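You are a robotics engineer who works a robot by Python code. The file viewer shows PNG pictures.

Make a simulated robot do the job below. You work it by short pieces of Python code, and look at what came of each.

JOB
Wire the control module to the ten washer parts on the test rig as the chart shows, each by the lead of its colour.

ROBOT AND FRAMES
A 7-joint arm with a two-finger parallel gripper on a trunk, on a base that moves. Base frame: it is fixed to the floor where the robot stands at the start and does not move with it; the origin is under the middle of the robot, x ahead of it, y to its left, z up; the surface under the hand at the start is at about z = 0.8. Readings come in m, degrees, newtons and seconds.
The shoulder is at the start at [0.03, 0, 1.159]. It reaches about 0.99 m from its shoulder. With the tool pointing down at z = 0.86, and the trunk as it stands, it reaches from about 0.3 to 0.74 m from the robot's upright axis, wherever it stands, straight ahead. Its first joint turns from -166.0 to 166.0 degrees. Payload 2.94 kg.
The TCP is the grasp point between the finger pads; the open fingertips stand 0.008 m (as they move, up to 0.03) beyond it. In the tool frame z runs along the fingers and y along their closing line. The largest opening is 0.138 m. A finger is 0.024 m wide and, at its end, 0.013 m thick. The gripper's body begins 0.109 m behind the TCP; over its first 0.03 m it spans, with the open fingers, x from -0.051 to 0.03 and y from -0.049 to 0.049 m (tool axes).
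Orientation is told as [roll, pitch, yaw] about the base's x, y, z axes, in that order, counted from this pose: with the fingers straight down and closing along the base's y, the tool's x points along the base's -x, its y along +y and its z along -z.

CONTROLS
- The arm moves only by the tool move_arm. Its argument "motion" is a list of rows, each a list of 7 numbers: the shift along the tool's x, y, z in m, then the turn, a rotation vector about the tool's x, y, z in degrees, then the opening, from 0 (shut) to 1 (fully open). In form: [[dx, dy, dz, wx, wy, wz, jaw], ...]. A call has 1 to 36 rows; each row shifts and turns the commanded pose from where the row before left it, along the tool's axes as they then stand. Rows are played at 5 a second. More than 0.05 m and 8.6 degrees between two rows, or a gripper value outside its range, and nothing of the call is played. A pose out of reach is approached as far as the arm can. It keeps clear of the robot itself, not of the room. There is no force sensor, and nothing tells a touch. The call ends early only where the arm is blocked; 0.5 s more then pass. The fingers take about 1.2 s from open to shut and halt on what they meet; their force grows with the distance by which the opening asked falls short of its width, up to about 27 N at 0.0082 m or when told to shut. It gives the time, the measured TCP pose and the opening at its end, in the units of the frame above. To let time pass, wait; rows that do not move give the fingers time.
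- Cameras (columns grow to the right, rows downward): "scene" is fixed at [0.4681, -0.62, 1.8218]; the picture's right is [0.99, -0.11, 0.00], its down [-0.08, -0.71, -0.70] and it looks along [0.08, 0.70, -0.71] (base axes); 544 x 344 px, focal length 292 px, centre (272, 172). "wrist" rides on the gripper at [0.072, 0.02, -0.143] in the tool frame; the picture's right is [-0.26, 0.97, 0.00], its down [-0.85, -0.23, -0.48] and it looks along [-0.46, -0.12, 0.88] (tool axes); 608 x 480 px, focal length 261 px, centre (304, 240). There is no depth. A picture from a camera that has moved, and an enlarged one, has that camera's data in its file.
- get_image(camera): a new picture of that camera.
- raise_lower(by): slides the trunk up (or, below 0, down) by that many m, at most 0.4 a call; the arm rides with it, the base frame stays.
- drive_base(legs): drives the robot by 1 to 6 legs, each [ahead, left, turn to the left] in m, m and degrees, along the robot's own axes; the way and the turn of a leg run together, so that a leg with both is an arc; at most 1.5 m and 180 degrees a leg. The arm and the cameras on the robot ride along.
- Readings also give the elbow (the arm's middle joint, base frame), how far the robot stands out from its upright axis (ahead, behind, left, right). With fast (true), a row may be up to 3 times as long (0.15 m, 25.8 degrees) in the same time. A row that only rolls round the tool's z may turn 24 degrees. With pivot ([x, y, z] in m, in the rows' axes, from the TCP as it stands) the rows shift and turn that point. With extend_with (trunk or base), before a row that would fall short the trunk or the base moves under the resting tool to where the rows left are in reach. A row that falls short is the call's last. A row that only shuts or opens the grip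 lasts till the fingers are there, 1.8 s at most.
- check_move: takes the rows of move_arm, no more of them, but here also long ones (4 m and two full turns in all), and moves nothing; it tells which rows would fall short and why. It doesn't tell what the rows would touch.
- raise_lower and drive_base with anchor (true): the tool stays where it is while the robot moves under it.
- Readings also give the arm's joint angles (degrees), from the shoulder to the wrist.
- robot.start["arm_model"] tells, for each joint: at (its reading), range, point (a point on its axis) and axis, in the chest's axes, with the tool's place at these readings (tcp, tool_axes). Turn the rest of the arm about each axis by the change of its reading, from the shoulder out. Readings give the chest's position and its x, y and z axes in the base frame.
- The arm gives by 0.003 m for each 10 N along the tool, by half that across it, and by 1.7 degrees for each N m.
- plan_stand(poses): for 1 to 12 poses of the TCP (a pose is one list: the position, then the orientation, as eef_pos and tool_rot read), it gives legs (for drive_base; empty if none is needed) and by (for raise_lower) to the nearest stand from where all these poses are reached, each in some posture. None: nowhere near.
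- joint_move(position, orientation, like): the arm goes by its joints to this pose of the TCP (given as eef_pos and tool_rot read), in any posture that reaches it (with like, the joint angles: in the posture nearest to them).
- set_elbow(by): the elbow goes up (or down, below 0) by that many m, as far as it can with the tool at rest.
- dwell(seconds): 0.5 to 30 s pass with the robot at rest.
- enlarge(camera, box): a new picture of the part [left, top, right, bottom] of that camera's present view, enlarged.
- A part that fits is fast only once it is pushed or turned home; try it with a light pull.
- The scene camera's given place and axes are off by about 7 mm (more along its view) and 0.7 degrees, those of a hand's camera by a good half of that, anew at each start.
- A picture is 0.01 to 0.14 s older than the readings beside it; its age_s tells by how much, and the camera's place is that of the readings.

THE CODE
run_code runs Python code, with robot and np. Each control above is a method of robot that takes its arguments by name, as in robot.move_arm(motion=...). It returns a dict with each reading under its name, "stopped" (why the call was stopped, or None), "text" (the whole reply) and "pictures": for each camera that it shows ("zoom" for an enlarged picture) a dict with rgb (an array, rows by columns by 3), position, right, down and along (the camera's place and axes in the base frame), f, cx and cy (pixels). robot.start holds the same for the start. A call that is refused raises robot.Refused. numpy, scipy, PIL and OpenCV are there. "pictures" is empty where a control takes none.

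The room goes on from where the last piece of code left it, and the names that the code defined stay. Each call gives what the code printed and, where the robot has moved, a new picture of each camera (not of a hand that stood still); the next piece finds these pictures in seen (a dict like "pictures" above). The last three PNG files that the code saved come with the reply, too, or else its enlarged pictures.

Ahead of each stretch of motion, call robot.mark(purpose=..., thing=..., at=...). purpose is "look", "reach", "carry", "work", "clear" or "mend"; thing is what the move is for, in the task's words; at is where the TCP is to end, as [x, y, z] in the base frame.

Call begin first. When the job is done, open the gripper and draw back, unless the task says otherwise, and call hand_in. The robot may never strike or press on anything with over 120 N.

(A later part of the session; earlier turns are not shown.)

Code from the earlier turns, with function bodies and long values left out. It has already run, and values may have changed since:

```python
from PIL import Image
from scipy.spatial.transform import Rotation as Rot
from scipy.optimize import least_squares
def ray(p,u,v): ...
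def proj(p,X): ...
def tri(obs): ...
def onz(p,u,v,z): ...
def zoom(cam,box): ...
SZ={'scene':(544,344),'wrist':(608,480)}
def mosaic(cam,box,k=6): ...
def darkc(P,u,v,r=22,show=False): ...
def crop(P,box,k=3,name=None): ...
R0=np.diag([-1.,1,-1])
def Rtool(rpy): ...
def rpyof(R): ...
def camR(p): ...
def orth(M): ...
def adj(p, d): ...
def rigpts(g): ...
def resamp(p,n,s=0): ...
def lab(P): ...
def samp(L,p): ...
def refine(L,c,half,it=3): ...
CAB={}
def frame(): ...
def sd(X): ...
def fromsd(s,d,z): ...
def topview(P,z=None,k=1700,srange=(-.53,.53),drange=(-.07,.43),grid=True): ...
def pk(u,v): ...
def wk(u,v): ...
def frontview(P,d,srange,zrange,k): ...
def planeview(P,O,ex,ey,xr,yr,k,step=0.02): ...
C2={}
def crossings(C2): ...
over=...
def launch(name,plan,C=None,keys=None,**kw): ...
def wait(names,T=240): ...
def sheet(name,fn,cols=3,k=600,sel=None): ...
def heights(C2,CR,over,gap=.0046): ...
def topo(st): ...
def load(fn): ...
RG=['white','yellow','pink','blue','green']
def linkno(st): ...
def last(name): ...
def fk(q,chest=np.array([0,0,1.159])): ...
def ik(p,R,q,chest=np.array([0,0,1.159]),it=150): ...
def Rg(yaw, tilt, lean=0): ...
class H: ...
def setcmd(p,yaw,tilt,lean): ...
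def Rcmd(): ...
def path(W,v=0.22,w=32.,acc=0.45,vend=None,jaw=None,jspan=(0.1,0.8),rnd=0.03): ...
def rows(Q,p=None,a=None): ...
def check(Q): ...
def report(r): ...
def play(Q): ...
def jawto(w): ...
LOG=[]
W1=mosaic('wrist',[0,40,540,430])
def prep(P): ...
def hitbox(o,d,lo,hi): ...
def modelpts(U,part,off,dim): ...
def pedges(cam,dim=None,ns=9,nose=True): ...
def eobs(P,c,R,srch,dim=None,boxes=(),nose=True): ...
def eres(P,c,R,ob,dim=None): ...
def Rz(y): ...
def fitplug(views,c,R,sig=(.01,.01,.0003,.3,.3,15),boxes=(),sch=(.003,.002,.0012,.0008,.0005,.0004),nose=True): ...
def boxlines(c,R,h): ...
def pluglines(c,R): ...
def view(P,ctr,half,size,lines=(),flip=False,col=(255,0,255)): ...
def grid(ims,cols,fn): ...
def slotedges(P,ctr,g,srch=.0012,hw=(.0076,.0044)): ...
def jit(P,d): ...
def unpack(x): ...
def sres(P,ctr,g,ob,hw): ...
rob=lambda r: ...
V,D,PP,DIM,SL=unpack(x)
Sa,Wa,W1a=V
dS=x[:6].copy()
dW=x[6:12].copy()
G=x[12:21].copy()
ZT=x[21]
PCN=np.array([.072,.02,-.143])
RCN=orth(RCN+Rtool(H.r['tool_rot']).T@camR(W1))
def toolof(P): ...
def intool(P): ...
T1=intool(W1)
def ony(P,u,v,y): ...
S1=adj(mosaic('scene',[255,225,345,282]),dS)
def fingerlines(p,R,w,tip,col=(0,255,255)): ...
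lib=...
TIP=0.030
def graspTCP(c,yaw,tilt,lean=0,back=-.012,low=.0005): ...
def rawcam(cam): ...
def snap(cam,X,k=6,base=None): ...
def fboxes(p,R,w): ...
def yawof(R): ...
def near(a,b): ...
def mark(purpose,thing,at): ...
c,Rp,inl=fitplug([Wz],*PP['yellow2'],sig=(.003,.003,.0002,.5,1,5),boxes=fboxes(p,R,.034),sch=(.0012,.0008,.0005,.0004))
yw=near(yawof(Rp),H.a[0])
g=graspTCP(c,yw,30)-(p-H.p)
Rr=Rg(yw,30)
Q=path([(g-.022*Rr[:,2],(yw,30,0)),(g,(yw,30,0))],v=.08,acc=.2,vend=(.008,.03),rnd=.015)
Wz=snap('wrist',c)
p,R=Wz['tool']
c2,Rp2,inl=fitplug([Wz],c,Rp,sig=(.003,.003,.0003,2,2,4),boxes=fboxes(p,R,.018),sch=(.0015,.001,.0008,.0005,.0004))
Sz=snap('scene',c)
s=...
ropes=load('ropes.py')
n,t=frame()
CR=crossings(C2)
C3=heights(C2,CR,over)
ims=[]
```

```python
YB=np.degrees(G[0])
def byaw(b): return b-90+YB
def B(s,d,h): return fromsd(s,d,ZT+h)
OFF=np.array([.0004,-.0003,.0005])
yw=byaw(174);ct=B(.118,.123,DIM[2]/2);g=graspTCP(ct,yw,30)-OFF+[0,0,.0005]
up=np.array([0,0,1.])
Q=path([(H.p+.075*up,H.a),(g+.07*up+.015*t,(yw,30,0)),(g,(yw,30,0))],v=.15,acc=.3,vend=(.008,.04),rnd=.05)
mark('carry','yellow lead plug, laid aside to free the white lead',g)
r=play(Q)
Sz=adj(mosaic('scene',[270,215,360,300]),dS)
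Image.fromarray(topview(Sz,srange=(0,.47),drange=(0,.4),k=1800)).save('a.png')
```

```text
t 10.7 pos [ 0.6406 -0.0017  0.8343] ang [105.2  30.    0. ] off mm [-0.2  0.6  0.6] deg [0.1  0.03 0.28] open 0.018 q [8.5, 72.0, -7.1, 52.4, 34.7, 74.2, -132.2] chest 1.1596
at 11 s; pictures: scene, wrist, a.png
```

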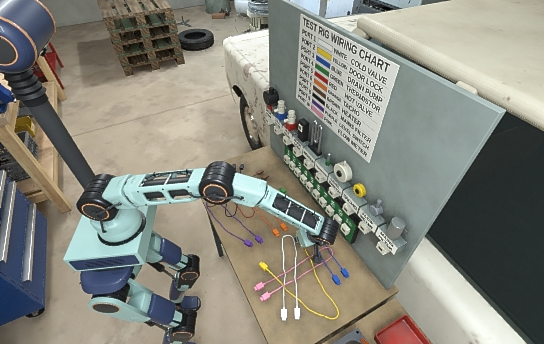

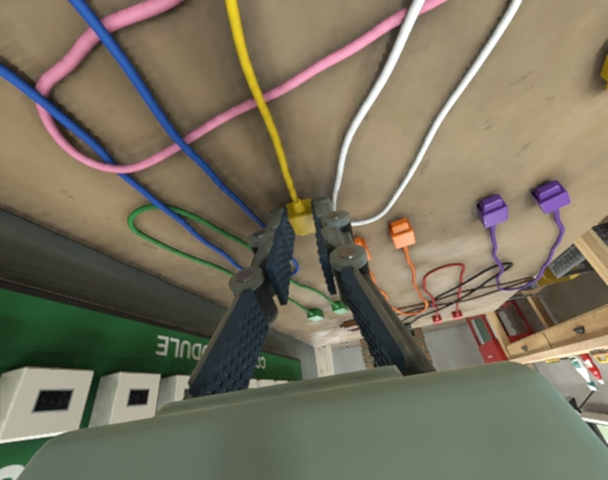

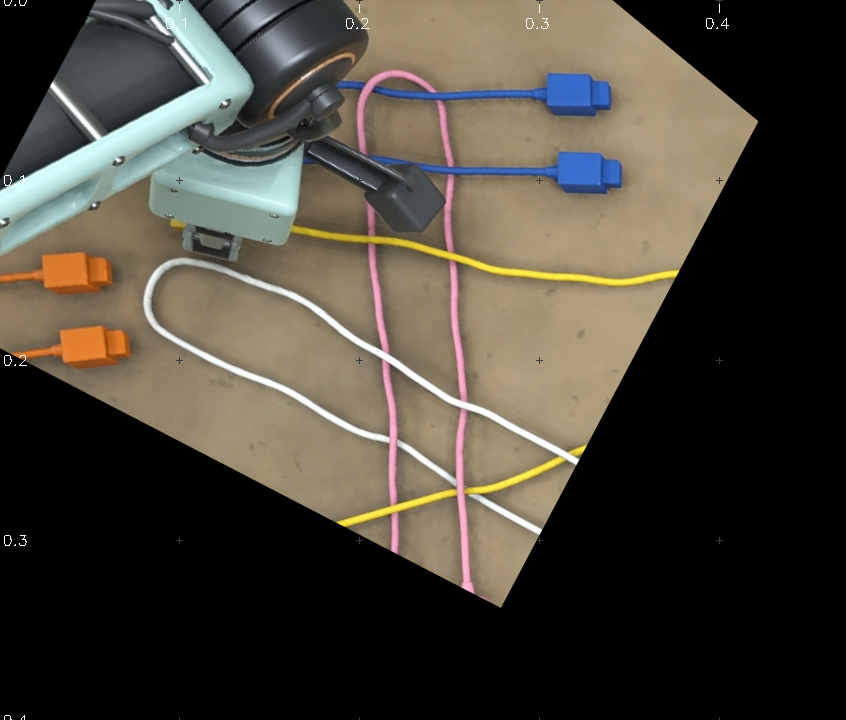

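```python
lib=r'''
def boxpts(lo,hi,step=.008):
    ax=[np.linspace(l,h,max(2,int(np.ceil((h-l)/step))+1)) for l,h in zip(lo,hi)];P=np.stack(np.meshgrid(*ax,indexing='ij'),-1).reshape(-1,3)
    return P[(np.isclose(P,lo)|np.isclose(P,hi)).any(1)]
def handpts(w):
    o={}
    F=np.vstack([boxpts([-.012,w/2,-.005],[.012,w/2+.013,.029]),boxpts([-.016,w/2+.002,-.018],[.016,w/2+.023,.004]),boxpts([-.013,w/2,-.04],[.013,w/2+.018,-.018]),boxpts([-.016,w/2+.002,-.06],[.016,w/2+.027,-.035]),boxpts([-.013,.02,-.109],[.013,max(.045,w/2+.02),-.06])])
    o['finger']=np.vstack([F,F*[1,-1,1]])
    o['body']=np.vstack([boxpts([-.031,-.049,-.175],[.031,.049,-.109]),boxpts([-.052,-.03,-.165],[-.03,.03,-.112])])
    o['cam']=np.vstack([boxpts([.058,.002,-.178],[.095,.038,-.138]),boxpts([.03,.01,-.168],[.06,.03,-.155])])
    a=np.linspace(0,2*np.pi,24,endpoint=False)
    o['flange']=np.array([[.038*np.cos(u),.038*np.sin(u),z] for u in a for z in np.arange(-.23,-.17,.01)])
    return o
DONE={}
def rigboxes():
    Bx={'board':((-.44,-.06,0),(.44,-.038,.9)),'module':((-.255,-.04,.048),(.255,-.018,.166)),'labels':((-.42,-.04,.238),(.42,-.004,.277)),'parts':((-.42,-.04,.277),(.42,-.004,.42)),'valves':((-.41,-.04,.28),(-.19,.016,.38))}
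    for k in range(1,11):
        for nm,s,d,h in (('M',(k-5.5)*G[4],0,G[3]-ZT),('P',(k-5.5)*G[8],G[1]-G[5],G[7]-ZT)):
            Bx[nm+str(k)]=((s-.0165,-.04,h-.0135),(s+.0165,d,h+.0135))
            if nm+str(k) in DONE: Bx['plug'+nm+str(k)]=((s-.009,d,h-.007),(s+.009,d+.024,h+.007));Bx['boot'+nm+str(k)]=((s-.004,d,h-.004),(s+.004,d+.034,h+.004))
    return Bx
def sdh(X): return np.c_[sd(X),np.asarray(X)[:,2]-ZT]
def clear(Q,q=None,skip=(),every=1,show=True):
    Bx={k:v for k,v in rigboxes().items() if k not in skip};lo=np.array([v[0] for v in Bx.values()]);hi=np.array([v[1] for v in Bx.values()]);names=list(Bx)
    q=H.r['joint angles'] if q is None else q;C=np.array([0,0,H.r['chest position'][2]]);best={};qs=[]
    for i,(p,a,j) in enumerate(Q):
        R=Rg(*a);parts={k:(p+v@R.T,0) for k,v in handpts(max(.018,j*.138)).items()}
        q,e=ik(p,R,q,C,it=12 if i else 40);qs.append(np.r_[q,e*1000]);pts=fk(q,C)[2]
        parts['wrist']=(np.array([pts[5],p-.24*R[:,2]]),.055);parts['forearm']=(np.linspace(pts[5],pts[3],12),.055)
        for k,(X,rad) in parts.items():
            Y=sdh(X);dd=np.linalg.norm(np.maximum(np.maximum(lo[None]-Y[:,None],Y[:,None]-hi[None]),0),axis=2).min(0)-rad;m=int(np.argmin(dd))
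            if k not in best or dd[m]<best[k][0]: best[k]=(dd[m],names[m],i)
            if k!='finger' and Y[:,2].min()-rad<best.get('table',(9,))[0]: best['table']=(Y[:,2].min()-rad,k,i)
    qs=np.array(qs)
    if show: print('clear:',' '.join(f'{k}:{v[0]*1000:.0f}({v[1]},{v[2]})' for k,v in best.items()),'| n',len(Q),'q_end',qs[-1].round(0),'maxerr',qs[:,7].max().round(1),'q7',qs[:,6].min().round(),qs[:,6].max().round())
    return best,qs
'''
exec(lib);open('lib4.py','w').write(lib)
c,Rp=PP['green2'];yw=yawof(Rp)
for dy,th,ln in ((0,30,0),(0,30,7),(0,30,-7),(-5,30,6),(-5,30,-6),(0,25,7),(-4,25,6)):
    print(dy,th,ln,end=' ');clear([(graspTCP(c,yw+dy,th,ln),(yw+dy,th,ln),.03/.138)])
```

```text
0 30 0 clear: finger:2(M4,0) body:0(M5,0) table:104(cam,0) cam:35(M6,0) flange:0(P5,0) wrist:-21(P6,0) forearm:-15(labels,0) | n 1 q_end [ -11.   73.    1.   50.   29.   70. -121.    0.] maxerr 0.0 q7 -121.0 -121.0
0 30 7 clear: finger:0(M4,0) body:0(module,0) table:104(cam,0) cam:21(M6,0) flange:0(labels,0) wrist:-47(labels,0) forearm:-47(labels,0) | n 1 q_end [ -12.   83.    1.   30.   26.   84. -112.    0.] maxerr 0.0 q7 -112.0 -112.0
0 30 -7 clear: finger:15(M4,0) body:8(M5,0) table:99(cam,0) cam:47(M6,0) flange:21(P5,0) wrist:3(P6,0) forearm:9(P6,0) | n 1 q_end [  -9.   68.    3.   62.   33.   59. -131.    0.] maxerr 0.0 q7 -131.0 -131.0
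-5 30 6 clear: finger:0(M4,0) body:0(M5,0) table:104(cam,0) cam:38(M7,0) flange:0(P5,0) wrist:-30(P6,0) forearm:-29(labels,0) | n 1 q_end [ -12.   77.    1.   42.   28.   76. -112.    0.] maxerr 0.0 q7 -112.0 -112.0
-5 30 -6 clear: finger:18(M4,0) body:15(M5,0) table:100(cam,0) cam:60(M6,0) flange:27(P5,0) wrist:11(P6,0) forearm:17(P6,0) | n 1 q_end [  -9.   66.    3.   65.   35.   56. -127.    0.] maxerr 0.0 q7 -127.0 -127.0
0 25 7 clear: finger:0(M3,0) body:0(module,0) table:112(body,0) cam:23(M6,0) flange:0(labels,0) wrist:-45(parts,0) forearm:-45(parts,0) | n 1 q_end [ -14.   79.    0.   36.   22.   80. -111.    0.] maxerr 0.0 q7 -111.0 -111.0
-4 25 6 clear: finger:0(M4,0) body:1(M4,0) table:113(body,0) cam:36(M6,0) flange:0(labels,0) wrist:-35(P5,0) forearm:-31(parts,0) | n 1 q_end [ -14.   75.    0.   44.   24.   74. -110.    0.] maxerr 0.0 q7 -110.0 -110.0
at 11 s; pictures: none, as the robot has not moved
```

```python
c,Rp=PP['green2'];A=(yawof(Rp)-4,30,-7);g=graspTCP(c,*A,low=.002)-OFF;Rr=Rg(*A);pre=g-.04*Rr[:,2]
mark('clear','yellow lead plug',H.p-.04*Rcmd()[:,2])
jawto(.028)
Q=path([(H.p-.05*Rcmd()[:,2]+.02*up,H.a),(pre-.04*Rr[:,2]-.02*n,A),(pre,A)],v=.18,jaw=.031/.138,rnd=.04)
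best,qs=clear(Q)
assert min(v[0] for v in best.values())>.008
mark('reach','green lead plug',g)
r=play(Q)
Wz=snap('wrist',c);p,R=Wz['tool']
c,Rp,inl=fitplug([Wz],c,Rp,sig=(.003,.003,.0002,.5,1,5),boxes=fboxes(p,R,.031),sch=(.002,.0012,.0008,.0005,.0004));print(c-PP['green2'][0],Rot.from_matrix(Rp).as_euler('ZYX',degrees=True),inl,p-H.p)
grid([view(Wz,c,.03,500,pluglines(c,Rp))],1,'a.png')
```

```text
t 11.4 pos [ 0.6406 -0.0017  0.8343] ang [105.2  30.    0. ] off mm [0.  0.7 0.5] deg [ 0.1   0.03 -0.12] open 0.0282 q [8.5, 71.8, -7.1, 52.8, 34.8, 73.9, -132.1] chest 1.1595 
clear: finger:21(M4,10) body:14(P6,10) table:113(cam,0) cam:63(P6,10) flange:31(P6,10) wrist:23(P6,10) forearm:30(parts,10) | n 11 q_end [  -7.   62.    4.   67.   32.   58. -128.    0.] maxerr 0.0 q7 -129.0 -128.0
t 14.1 pos [0.6162 0.2313 0.8695] ang [115.8  30.   -7. ] off mm [ 0.6 -1.2  0.5] deg [-0.16 -0.02  0.01] open 0.0305 q [-9.1, 62.0, -0.4, 67.1, 36.4, 59.5, -130.0] chest 1.1594 
[ 0.0004  0.0011 -0.    ] [119.6881   1.1734   0.0898] [(62, 74)] [ 0.0009 -0.0001 -0.    ]
at 14 s; pictures: scene, wrist, a.png
```

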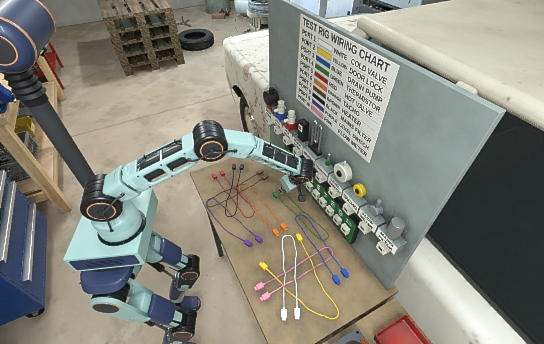

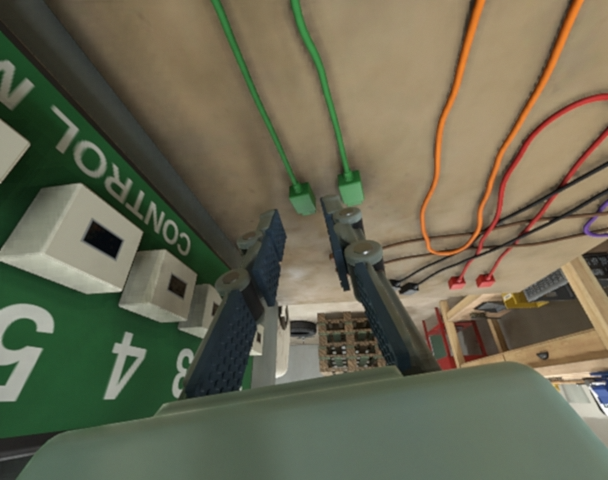

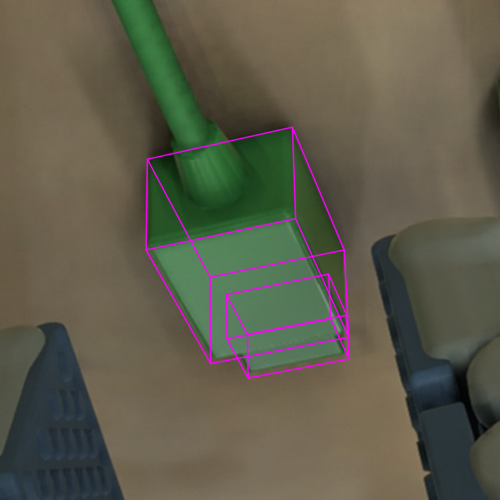

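```python
D=rigpts(G)
def socklines(k,ctr=None,col=(0,255,255)):
    c=D[k] if ctr is None else ctr;n,t=frame();L=[]
    for hw in (SL,(.0162,.0133)):
        q=[c+t*hw[0]*a+up*hw[1]*b for a,b in((-1,-1),(1,-1),(1,1),(-1,1))];L+=[(q[i],q[(i+1)%4],col) for i in range(4)]
    return L
Z5=snap('wrist',D['M5']);Z4=snap('wrist',D['M4'])
ims=[view(Z5,D['M5'],.014,500,socklines('M5'),flip=True),view(Z4,D['M4'],.02,500,socklines('M4'),flip=True)]
A=(yawof(Rp)-4,30,-7);g=graspTCP(c,*A,low=.0018)-(p-H.p);Rr=Rg(*A)
Q=path([(g-.022*Rr[:,2],A),(g,A)],v=.08,acc=.2,vend=(.008,.03),rnd=.015);clear(Q)
play(Q);r=jawto(0)
Wz=snap('wrist',c);p,R=Wz['tool']
ims.append(view(Wz,c,.02,500,pluglines(c,Rp)))
grid(ims,3,'a.png')
```

```text
clear: finger:19(M4,5) body:15(P6,0) table:100(cam,5) cam:59(M6,5) flange:28(P5,4) wrist:14(P6,4) forearm:20(P6,5) | n 6 q_end [  -9.   66.    4.   66.   34.   55. -129.    0.] maxerr 0.0 q7 -129.0 -129.0
t 15.6 pos [0.6113 0.2521 0.8354] ang [115.7  30.   -7. ] off mm [ 0.9  0.4 -1.2] deg [-0.08  0.03  0.02] open 0.0305 q [-11.1, 65.6, -0.4, 66.0, 37.9, 56.6, -130.4] chest 1.1593 
t 16.3 pos [0.6113 0.2521 0.8354] ang [115.7  30.   -7. ] off mm [ 0.9  0.5 -1. ] deg [-0.03 -0.05  0.07] open 0.0189 q [-11.1, 65.6, -0.4, 66.0, 37.9, 56.6, -130.4] chest 1.1593
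at 16 s; pictures: scene, wrist, a.png
```

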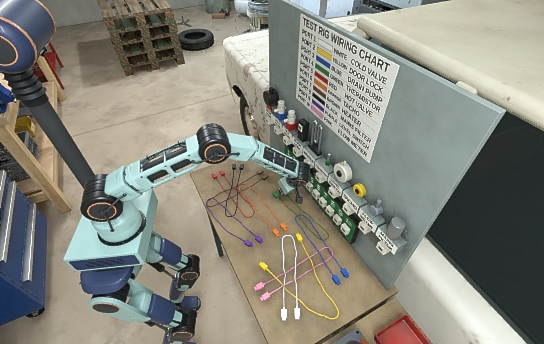

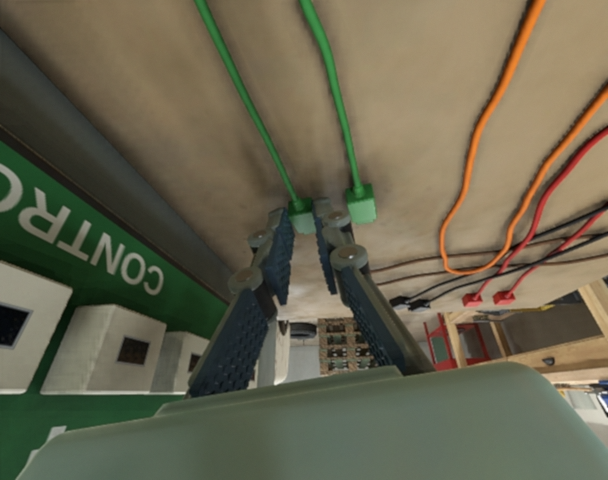

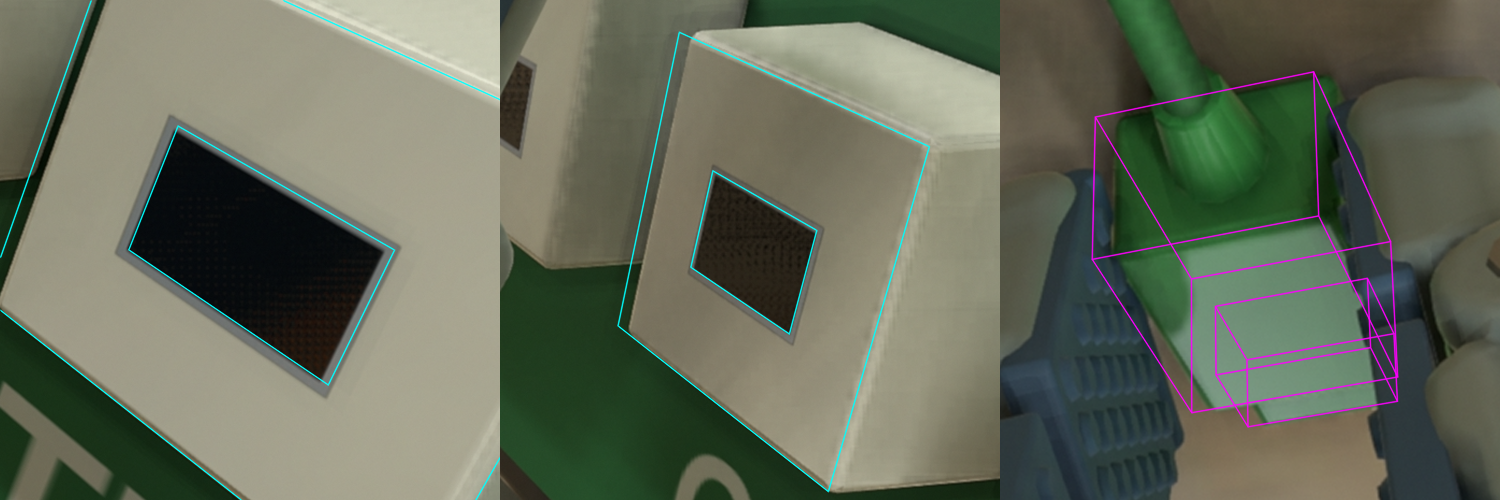

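```python
lib=r'''
def hboxes(p,R,w):
    return [(p,R,np.array([-.0125,w/2+.0001,-.01]),np.array([.0125,w/2+.013,.028])),(p,R,np.array([-.0125,w/2-.0008,-.045]),np.array([.0125,w/2+.013,-.008])),
            (p,R,np.array([-.0125,-w/2-.013,-.045]),np.array([.0125,-w/2-.0004,.028]))]+[b for b in fboxes(p,R,w) if b[3][2]<.02]+[(p,R,np.array([-.052,-.05,-.25]),np.array([.032,.05,-.108]))]
def angof(R):
    a=Rot.from_matrix(R@R0.T).as_euler('ZXY',degrees=True);return np.array([a[0],-a[2],a[1]])
def inhand(c,Rp,show=True):
    Wz=snap('wrist',c);p,R=Wz['tool'];w=H.r['opening']
    c=c-R[:,1]*(R[:,1]@(c-p))*.8
    c,Rp,inl=fitplug([Wz],c,Rp,sig=(.0015,.0015,.0004,3,2,3),boxes=hboxes(p,R,w),sch=(.0015,.001,.0008,.0005,.0004))
    H.hc,H.hR=R.T@(c-p),R.T@Rp;H.hview=view(Wz,c,.02,450,pluglines(c,Rp))
    print('in hand',(H.hc*1000).round(1),'yaw,tilt,lean',angof(H.hR.T).round(1),inl)
    return c,Rp
def sockpose(k,gap):
    "commanded pose that puts the held plug's nose `gap` in front of socket k"
    n,t=frame();R=Rz(np.degrees(G[0]))@H.hR.T;c=D[k]-n*(gap+DIM[3]+DIM[0]/2)
    return c-R@H.hc-OFF,angof(R)
'''
exec(lib);open('lib5.py','w').write(lib)
OFF=np.array([.0006,0,.0002])
c,Rp=inhand(c,Rp)
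p1,A1=sockpose('M4',.012);print(p1,A1)
Q=path([(H.p+.035*up-.035*n,H.a),(p1-.06*n-.01*up,A1+[25,0,0]),(p1-.03*n,A1),(p1,A1)],v=.16,w=36,vend=(.015,.04),rnd=.04);clear(Q)
Image.fromarray(H.hview).save('a.png')
```

```text
in hand [-1.7  0.9 33.3] yaw,tilt,lean [-5.6 31.7 -6.4] [(30, 71)]
[0.6324 0.2206 0.9335] [15.6243 31.7418 -6.4252]
clear: finger:24(M4,0) body:22(M5,0) table:107(cam,0) cam:66(M6,0) flange:32(P5,0) wrist:20(P6,0) forearm:28(P6,0) | n 19 q_end [ -17.   40.    9.  101.  115.  -17. -115.    0.] maxerr 0.0 q7 -130.0 -109.0
at 16 s; pictures: a.png
```

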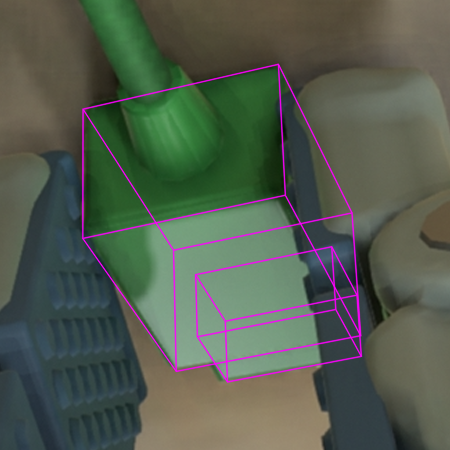

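```python
best,qs=clear(Q,show=False);print(qs[:,:7].round(0))
sv=H.r['chest position'][2];H.r['chest position'][2]=1.05
best,qs=clear(Q);print(qs[::2,:7].round(0))
for k,th in (('P10',40),('P10',36),('P9',30),('P9',25),('P1',25),('M10',30),('M1',30)):
    Rr=Rg(YB,th);print(k,th,ik(D[k]-.013*n-.03*Rr[:,2],Rr,[0,30,0,70,0,80,0],np.array([0,0,1.05])))
H.r['chest position'][2]=sv
```

```text
[[  -9.   64.    3.   69.   35.   55. -130.]
 [  -8.   59.    4.   76.   36.   53. -130.]
 [  -7.   54.    4.   84.   39.   48. -129.]
 [  -7.   51.    4.   88.   42.   43. -126.]
 [  -7.   49.    4.   93.   46.   39. -124.]
 [  -7.   46.    4.   97.   50.   34. -122.]
 [  -7.   44.    4.  101.   55.   30. -120.]
 [  -7.   42.    4.  104.   60.   25. -118.]
 [  -8.   40.    5.  107.   65.   21. -117.]
 [  -8.   38.    5.  110.   71.   16. -116.]
 [  -9.   37.    6.  112.   78.   12. -116.]
 [ -10.   35.    6.  114.   87.    7. -118.]
 [ -17.   35.    1.  114.   98.    5. -119.]
 [ -21.   35.   -2.  113.  101.    2. -114.]
 [ -20.   35.    2.  111.  103.   -5. -109.]
 [ -19.   37.    6.  108.  108.  -12. -109.]
 [ -18.   38.    8.  105.  112.  -15. -111.]
 [ -18.   39.    9.  103.  114.  -16. -113.]
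 [ -17.   40.    9.  101.  115.  -17. -115.]]
clear: finger:24(M4,0) body:22(M5,0) table:107(cam,0) cam:66(M6,0) flange:32(P5,0) wrist:20(P6,0) forearm:28(P6,0) | n 19 q_end [-32.  29. -10.  99. -14.  22.  18.   0.] maxerr 0.0 q7 -124.0 18.0
[[ -10.   53.    2.   70.   33.   63. -124.]
 [  -8.   43.    2.   83.   36.   57. -121.]
 [  -9.   37.    1.   92.   40.   48. -114.]
 [ -10.   32.    0.  100.   44.   40. -105.]
 [ -12.   28.   -1.  106.   46.   31.  -94.]
 [ -16.   24.   -3.  110.   44.   23.  -78.]
 [ -25.   22.   -9.  112.   33.   17.  -52.]
 [ -38.   24.  -19.  109.   13.   16.  -16.]
 [ -39.   28.  -18.  102.   -4.   21.   10.]
 [ -32.   29.  -10.   99.  -14.   22.   18.]]
P10 40 (array([ 23.2114,  55.6115,   0.2091,  34.677 ,  30.2771,  62.3709, -52.0452]), np.float64(9.877843916337659e-12))
P10 36 (array([ 22.0308,  66.5665,  -1.3554,  11.0176,  25.9273,  75.9621, -43.8771]), np.float64(0.00014204748422297296))
P9 30 (array([ 15.1793,  49.096 ,   0.1708,  41.9399,  18.8824,  65.2538, -40.659 ]), np.float64(3.249527293749976e-12))
P9 25 (array([ 13.9604,  58.1148,   0.193 ,  22.8408,  14.1901,  78.5245, -35.4172]), np.float64(6.703813583707076e-13))
P1 25 (array([-49.2798,  41.3368,  -0.0669,  53.8816, -12.83  ,  62.9977,  31.6565]), np.float64(2.668383775719083e-12))
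M10 30 (array([  8.7174,  44.7947,   0.1   ,  69.6124,  22.1186,  41.1659, -43.4915]), np.float64(3.310648266098963e-10))
M1 30 (array([-34.7132,  34.3683,   0.021 ,  88.2631, -14.0733,  28.7883,  24.1351]), np.float64(1.8203749835796495e-11))
at 16 s; pictures: none, as the robot has not moved
```

```python
mark('carry','green lead plug to port 4',p1)
Q=path([(H.p+.03*up-.025*n,H.a),(H.p+.075*up-.055*n,H.a+[-12,0,0])],v=.15,rnd=.03);clear(Q)
play(Q)
r=robot.raise_lower(by=-.13,anchor=True);report(r);print(r['text'])
```

```text
clear: finger:24(M4,0) body:22(M5,0) table:107(cam,0) cam:65(M6,0) flange:32(P5,0) wrist:19(P6,0) forearm:27(P6,0) | n 5 q_end [  -7.   46.    4.   92.   41.   45. -126.    0.] maxerr 0.0 q7 -130.0 -126.0
t 17.9 pos [0.56   0.2322 0.9104] ang [103.7  30.   -7. ] off mm [ 0.5 -0.7 -0.8] deg [ 0.12  0.1  -0.08] open 0.0189 q [-10.1, 46.4, -0.4, 91.8, 44.7, 46.7, -128.6] chest 1.1595 
t 20.5 pos [0.56   0.2322 0.9104] ang [103.7  30.   -7. ] off mm [ 0.2 -0.8 -0.3] deg [0.03 0.07 0.02] open 0.0189 q [-13.0, 34.3, -4.5, 88.9, 39.4, 59.2, -117.6] chest 1.0288 
time: 20.5
eef_pos: [0.5602, 0.2314, 0.9101]
tool_rot: [-8.0, -29.8, 107.7]
opening: 0.0189
joint angles: [-13.0, 34.3, -4.5, 88.9, 39.4, 59.2, -117.6]
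elbow: [0.257, 0.0501, 1.3075]
trunk travel left (down, up): [-0.25, 0.204]
robot x, y, heading: [-0.0002, -0.0013, -0.0]
stands out: [0.617, 0.283, 0.283, 0.283]
chest position: [-0.0003, -0.0004, 1.0288]
chest axes: [[1.0, 0.0, 0.0], [0.0, 1.0, 0.0001], [0.0, -0.0001, 1.0]]
at 20 s; pictures: scene, wrist
```

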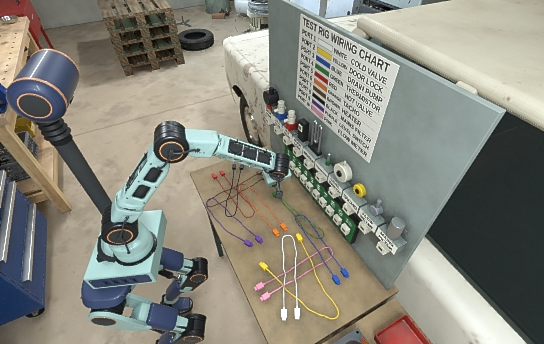

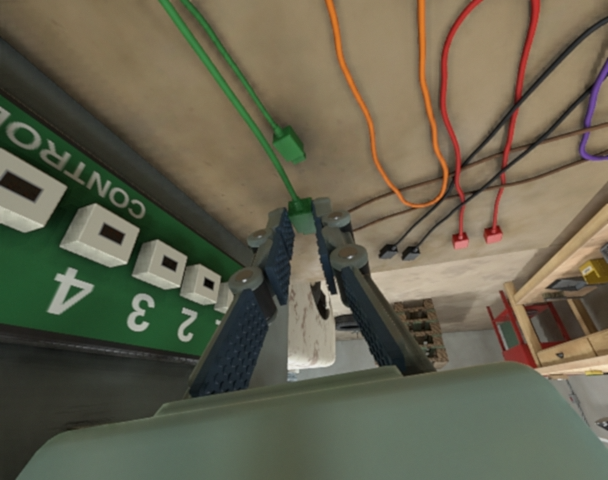

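```python
lib=r'''
def held():
    R=Rcmd();return H.p+OFF+R@H.hc,R@H.hR
def register(Zs,keys,sig=(.0015,.15),boxes=()):
    "shift the (same-pose) pictures so that the slots fall on the rig's model"
    x=np.zeros(6);ctr=D[keys[0]]
    def mv(P,x):
        q=dict(P);Rr=Rot.from_rotvec(x[3:],degrees=True).as_matrix();q['position']=ctr+Rr@(P['position']-ctr)+x[:3]*1e-3;q['right'],q['down'],q['along']=(Rr@camR(P)).T;return q
    for sr in (.0028,.0016,.0012):
        O=[]
        for P in Zs:
            for k in keys:
                u=proj(P,D[k]);Hh,W=P['rgb'].shape[:2]
                if not(10<u[0]<W-10 and 10<u[1]<Hh-10): continue
                Pm=mv(P,x);o=slotedges(Pm,D[k],G[0],sr,SL)
                X=D[k]+(o['U']*SL)@np.array([t,up]);ok=(o['q'][:,0]>8)&(o['q'][:,1]>8)&(o['q'][:,0]<W-8)&(o['q'][:,1]<Hh-8)
                for (bp,bR,lo,hi) in boxes: ok&=~hitbox((X-bp)@bR,(P['position']-X)@bR,lo-.001,hi+.001)
                if ok.sum()>4: O.append((P,k,{a:(b[ok] if a!='n' else b) for a,b in o.items()}))
        sc=lambda P:max(.4,sr*.12*P['f']/np.linalg.norm(ctr-P['position']))
        def res(x): return np.concatenate([x[:3]/(sig[0]*1e3),x[3:]/sig[1]]+[.6*rob(sres(mv(P,x),D[k],G[0],o,SL)/sc(P)) for P,k,o in O])
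        x=least_squares(res,x).x
    info={}
    for P,k,o in O: info[k]=max(info.get(k,0),int((abs(sres(mv(P,x),D[k],G[0],o,SL))<1.5*sc(P)).sum()))
    return [mv(P,x) for P in Zs],x,info
def measure(k,scene=True,fn='a.png',sig=(.0015,.0015,.0015,2,2,2),use_scene=True):
    c,Rp=held();row,i=k[0],int(k[1:]);w=H.r['opening'];n,t=frame()
    keys=[k]+[row+str(j) for j in (i-1,i+1,i-2,i+2) if 1<=j<=10 and row+str(j) not in DONE]
    if len(keys)<3 and row=='M': keys+=['M'+str(j) for j in (i-3,i+3) if 1<=j<=10 and 'M'+str(j) not in DONE]
    Z0=snap('wrist',(c+D[k])/2);p,R=Z0['tool'];Zs=[Z0]+[snap('wrist',D[j]) for j in keys[1:]]
    c,Rp=p+R@H.hc,R@H.hR
    hb=hboxes(p,R,w);pb=[(c,Rp,-DIM[:3]/2,DIM[:3]/2),(c,Rp,np.array([0,-DIM[4]/2,-DIM[5]/2]),np.array([DIM[0]/2+DIM[3],DIM[4]/2,DIM[5]/2]))]
    Zs,x,info=register(Zs,keys,boxes=hb+pb);Z0=Zs[0]
    Rr=Rot.from_rotvec(x[3:],degrees=True).as_matrix();p=D[k]+Rr@(p-D[k])+x[:3]*1e-3;R=Rr@R;hb=hboxes(p,R,w)
    print('wrist reg',x.round(2),info);V=[Z0]
    if scene:
        Zc,xs,info=register([snap('scene',D[k])],keys,sig=(.001,.01),boxes=hb+pb);print('scene reg',xs[:3].round(2),info)
        if use_scene: V.append(Zc[0])
    c,Rp,inl=fitplug(V,p+R@H.hc,R@H.hR,sig=sig,boxes=hb,sch=(.0015,.001,.0007,.0005,.0004))
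    old=H.hc;H.hc,H.hR=R.T@(c-p),R.T@Rp;H.tool=(p,R);H.plug=(c,Rp)
    tip=c+Rp[:,0]*(DIM[0]/2+DIM[3]);e=tip-D[k];ea=Rot.from_matrix(Rz(np.degrees(G[0])).T@Rp).as_euler('ZYX',degrees=True)
    print('nose: right %.2f up %.2f gap %.2f mm; yaw,pitch,roll'%(e@t*1e3,e[2]*1e3,-e@n*1e3),ea.round(1),inl,'hand',(H.hc*1e3).round(1),'moved',((H.hc-old)*1e3).round(1),angof(H.hR.T).round(1),'off',((p-H.p)*1e3).round(1))
    L=pluglines(c,Rp)+socklines(k);m=(c+D[k])/2;H.views=V
    ims=[view(Z0,m,.024,500,L,flip=True)]
    if scene: ims+=[view(Zc[0],m,.03,500,L),view(Zc[0],m,.03,500)];H.views=[Z0,Zc[0]]
    grid(ims,len(ims),fn)
    return e,ea
'''
exec(lib);open('lib6.py','w').write(lib)
c,Rp=inhand(*held())
p1,A1=sockpose('M4',.012)
Q=path([(p1-.035*n,A1+[8,0,0]),(p1,A1)],v=.16,w=36,vend=(.015,.04),rnd=.04);clear(Q)
r=play(Q)
e,ea=measure('M4')
```

```text
in hand [-2.7  0.4 35.1] yaw,tilt,lean [-4.4 31.1 -6.6] [(33, 73)]
clear: finger:27(M4,15) body:55(P4,15) table:176(cam,0) cam:139(P6,0) flange:106(P5,0) wrist:108(parts,0) forearm:114(parts,0) | n 16 q_end [-29.  27.  -7.  97. -14.  26.  17.   0.] maxerr 0.0 q7 -114.0 17.0
t 24.1 pos [0.6309 0.2205 0.9347] ang [16.8 31.1 -6.6] off mm [-0.4 -0.4  0.4] deg [-0.18 -0.31  0.08] open 0.0189 q [-57.0, 33.9, -44.6, 97.5, 29.4, 27.8, -17.2] chest 1.0299 
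wrist reg [ 1.19 -0.63 -0.6  -0.08 -0.06 -0.02] {'M4': 6, 'M3': 10, 'M6': 18, 'M2': 24}
scene reg [ 0.01 -0.03 -0.03] {'M4': 14, 'M3': 14, 'M5': 14, 'M2': 7, 'M6': 16}
nose: right 0.46 up 1.92 gap 15.90 mm; yaw,pitch,roll [-0.7 -2.3  0. ] [(29, 74), (18, 79)] hand [-1.   0.9 32.4] moved [ 1.6  0.5 -2.8] [-3.5 29.1 -7.1] off [-0.2 -1.3 -0.3]
at 24 s; pictures: scene, wrist, a.png
```

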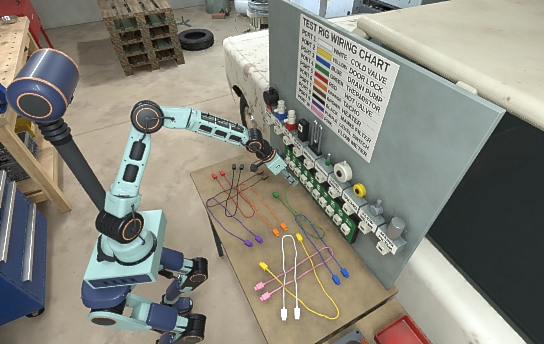

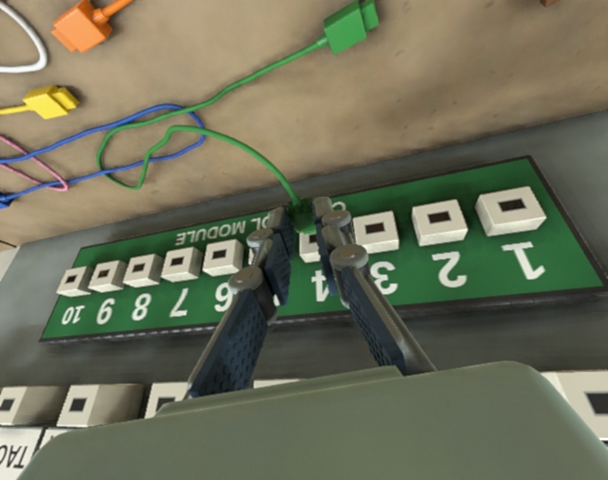

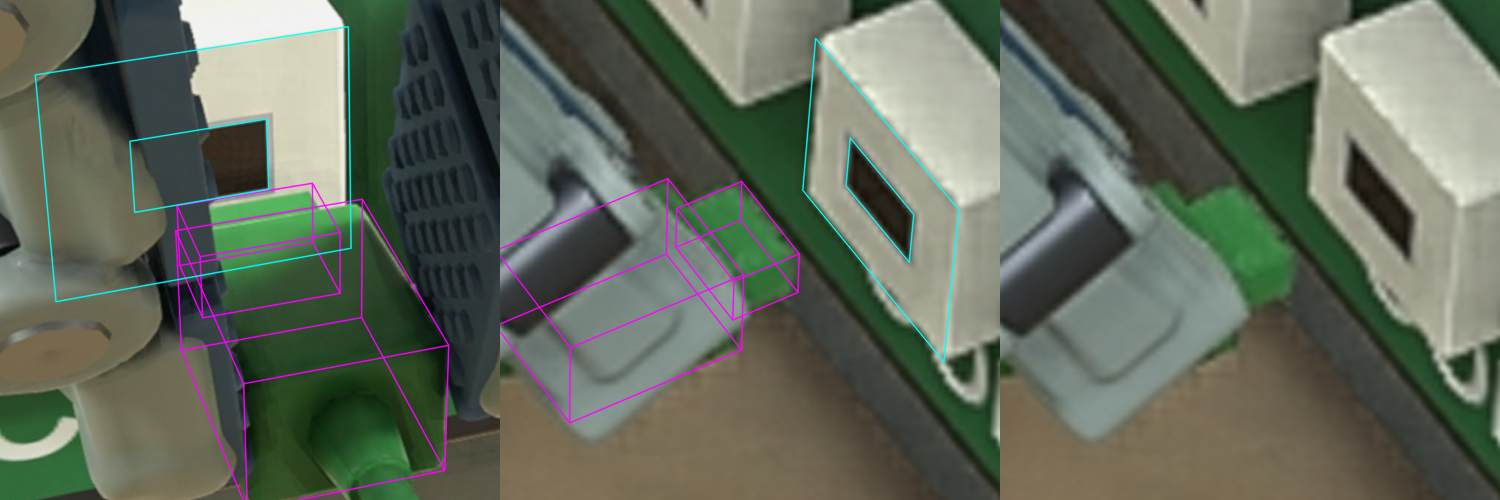

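```python
lib=r'''
def aim(k,gap,rot=1.0):
    "command that moves the plug, as last measured, to nose `gap` in front of socket k"
    n,t=frame();c,Rp=H.plug;p,R=H.tool
    dR=Rot.from_rotvec(rot*Rot.from_matrix(Rz(np.degrees(G[0]))@Rp.T).as_rotvec()).as_matrix()
    tip=c+Rp[:,0]*(DIM[0]/2+DIM[3]);pn=D[k]-n*gap+dR@(p-tip)
    return H.p+(pn-p),angof(dR@Rcmd())
'''
exec(lib);open('lib7.py','w').write(lib)
p2,A2=aim('M4',.003,rot=.7);print(p2-H.p,A2)
Q=path([(p2-.006*n,A2),(p2,A2)],v=.04,acc=.15,w=15,rnd=.004)
r=play(Q);OFF=H.tool[0]-LOG[-2][0]
e,ea=measure('M4')
```

```text
[ 0.0126  0.0051 -0.0009] [17.4562 29.4943 -6.712 ]
t 24.9 pos [0.6436 0.2256 0.9338] ang [17.5 29.5 -6.7] off mm [-0.3 -1.2  0.5] deg [-0.03  0.07 -0.04] open 0.0189 q [-54.3, 36.4, -43.5, 92.3, 29.6, 32.4, -17.3] chest 1.0299 
wrist reg [-0.49  0.75 -0.43  0.05 -0.02  0.01] {'M3': 16, 'M2': 24, 'M6': 24}
scene reg [-0.01 -0.03 -0.04] {'M4': 7, 'M3': 14, 'M5': 14, 'M6': 16}
nose: right 0.04 up 1.31 gap 3.75 mm; yaw,pitch,roll [-0.4 -1.   0.3] [(27, 74), (15, 79)] hand [-0.7  1.  31.8] moved [ 0.3  0.1 -0.5] [-3.3 28.4 -7.1] off [-0.2 -1.6  0.8]
at 25 s; pictures: scene, wrist, a.png
```

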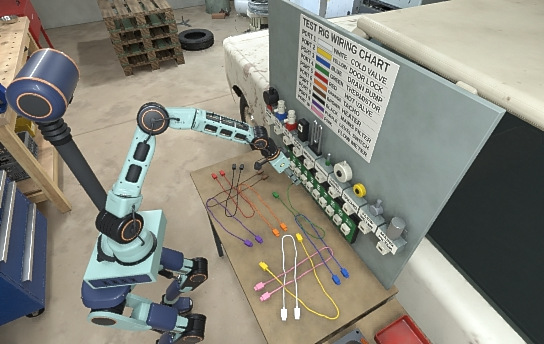

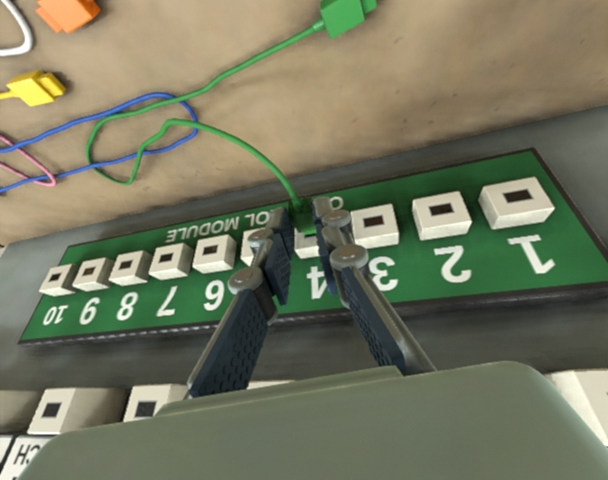

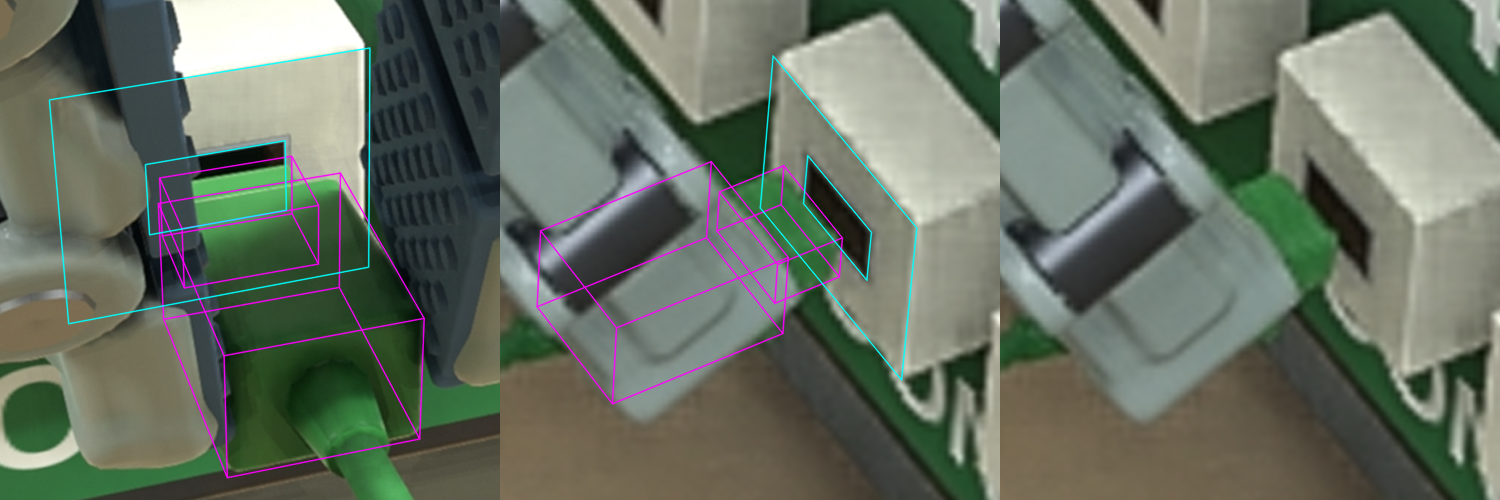

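```python
p3,A3=aim('M4',-.003,rot=.5);print(p3-H.p,A3)
mark('work','green lead plug into port 4',p3+.007*n)
Q=[(p3-.0055*n,A3,0),(p3-.004*n,A3,0),(p3-.002*n,A3,0),(p3,A3,0)]
r=play(Q)
e,ea=measure('M4',sig=(.0007,.0007,.0007,1,1,1))
```

```text
[ 0.0065  0.0025 -0.001 ] [17.6998 29.0125 -6.9084]
t 26.0 pos [0.6501 0.2281 0.9328] ang [17.7 29.  -6.9] off mm [-1.1 -2.1  0.5] deg [ 0.31 -0.11 -0.08] open 0.0189 q [-53.5, 37.3, -43.1, 90.9, 29.7, 33.1, -17.2] chest 1.0299 
wrist reg [ 0.68  0.02 -0.56 -0.03 -0.05  0.03] {'M3': 18, 'M2': 24, 'M6': 24}
scene reg [-0.   -0.03 -0.01] {'M3': 7, 'M5': 14, 'M6': 16}
nose: right 0.43 up 0.26 gap -1.22 mm; yaw,pitch,roll [ 0.  -0.7  0.4] [(25, 74), (15, 79)] hand [-0.7  1.1 31.7] moved [ 0.   0.1 -0.1] [-3.7 28.6 -7.1] off [-1.7 -2.9  0.8]
at 26 s; pictures: scene, wrist, a.png
```

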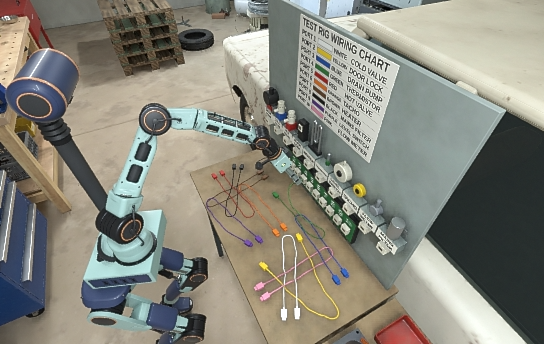

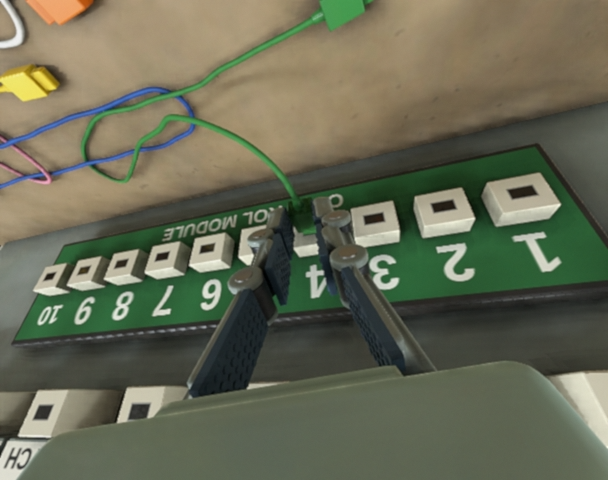

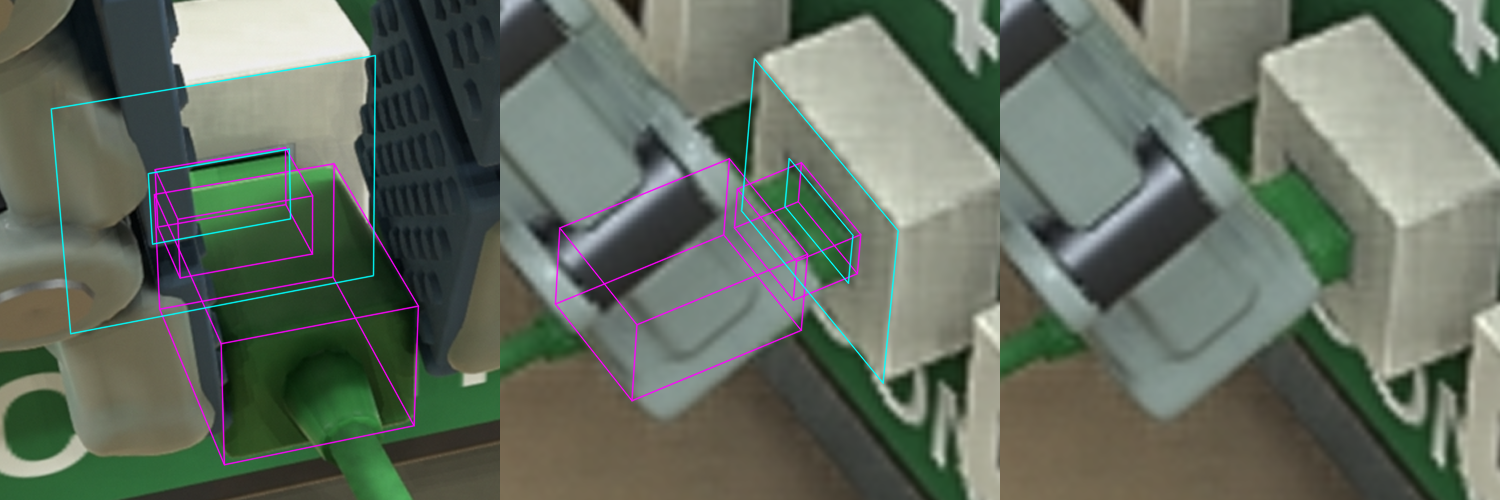

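```python
Q=[(H.p+.001*n,H.a,0),(H.p+.0025*n,H.a,0)]
r=play(Q)
e,ea=measure('M4',sig=(.0007,.0007,.0007,1,1,1))
```

```text
t 26.7 pos [0.6524 0.229  0.9328] ang [17.7 29.  -6.9] off mm [-3.1 -1.3 -0.2] deg [ 0.24  0.08 -0.18] open 0.0189 q [-53.4, 37.7, -43.1, 90.1, 29.6, 33.8, -16.9] chest 1.0299 
wrist reg [ 1.03  0.5  -0.23  0.   -0.04 -0.02] {'M3': 18, 'M2': 20, 'M6': 24}
scene reg [ 0.01 -0.03 -0.05] {'M5': 14, 'M6': 16}
nose: right 0.12 up -0.18 gap -2.89 mm; yaw,pitch,roll [-0.3  0.3  0.6] [(26, 74), (4, 79)] hand [-0.6  1.  31.8] moved [ 0.2 -0.1  0.1] [-3.4 29.3 -7.3] off [-2.4 -2.6  1. ]
at 27 s; pictures: scene, wrist, a.png
```

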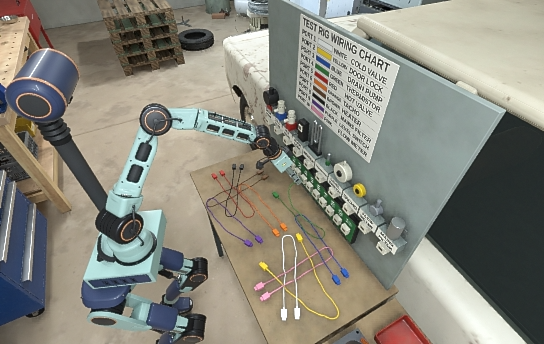

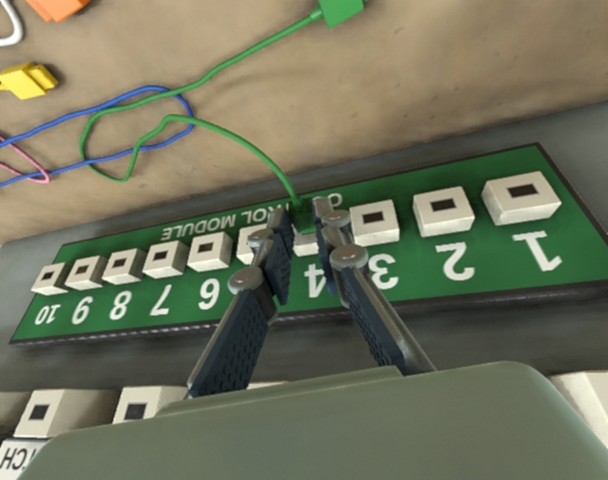

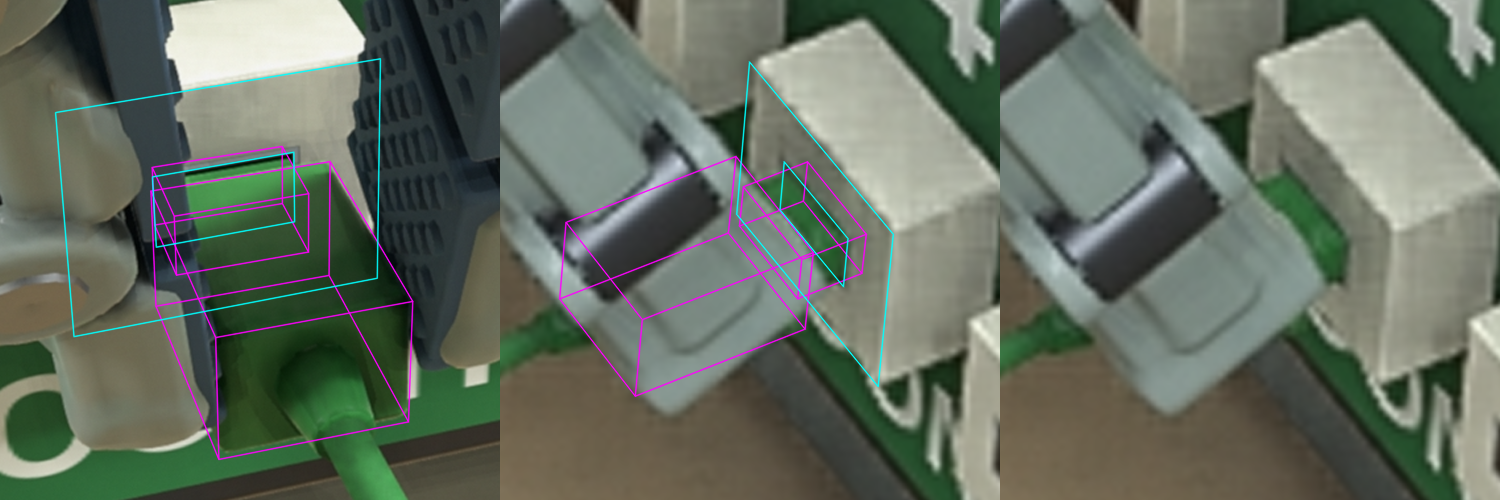

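```python
Q=[(H.p+u*n,H.a,0) for u in (.002,.004,.006,.007)]
r=play(Q)
e,ea=measure('M4',sig=(.0007,.0007,.0007,1,1,1),use_scene=False)
print('lag',(OFF-(H.tool[0]-H.p))@n*1e3)
```

```text
t 28.0 pos [0.6589 0.2316 0.9328] ang [17.7 29.  -6.9] off mm [-4.1 -1.8  0.2] deg [ 0.13  0.35 -0.18] open 0.0189 q [-52.7, 38.7, -42.8, 88.3, 29.7, 34.9, -16.6] chest 1.0298 
wrist reg [-0.25 -0.92  1.82 -0.06 -0.07 -0.02] {'M3': 21, 'M2': 24, 'M6': 24}
scene reg [ 0.01 -0.03 -0.04] {'M5': 14, 'M6': 16}
nose: right -0.17 up 0.08 gap -8.29 mm; yaw,pitch,roll [-0.3  0.3  0.8] [(25, 74)] hand [-0.8  0.9 31.7] moved [-0.2 -0.  -0.1] [-3.5 29.  -7.5] off [-4.  -2.9  1. ]
lag 4.090700729709659
at 28 s; pictures: scene, wrist, a.png
```

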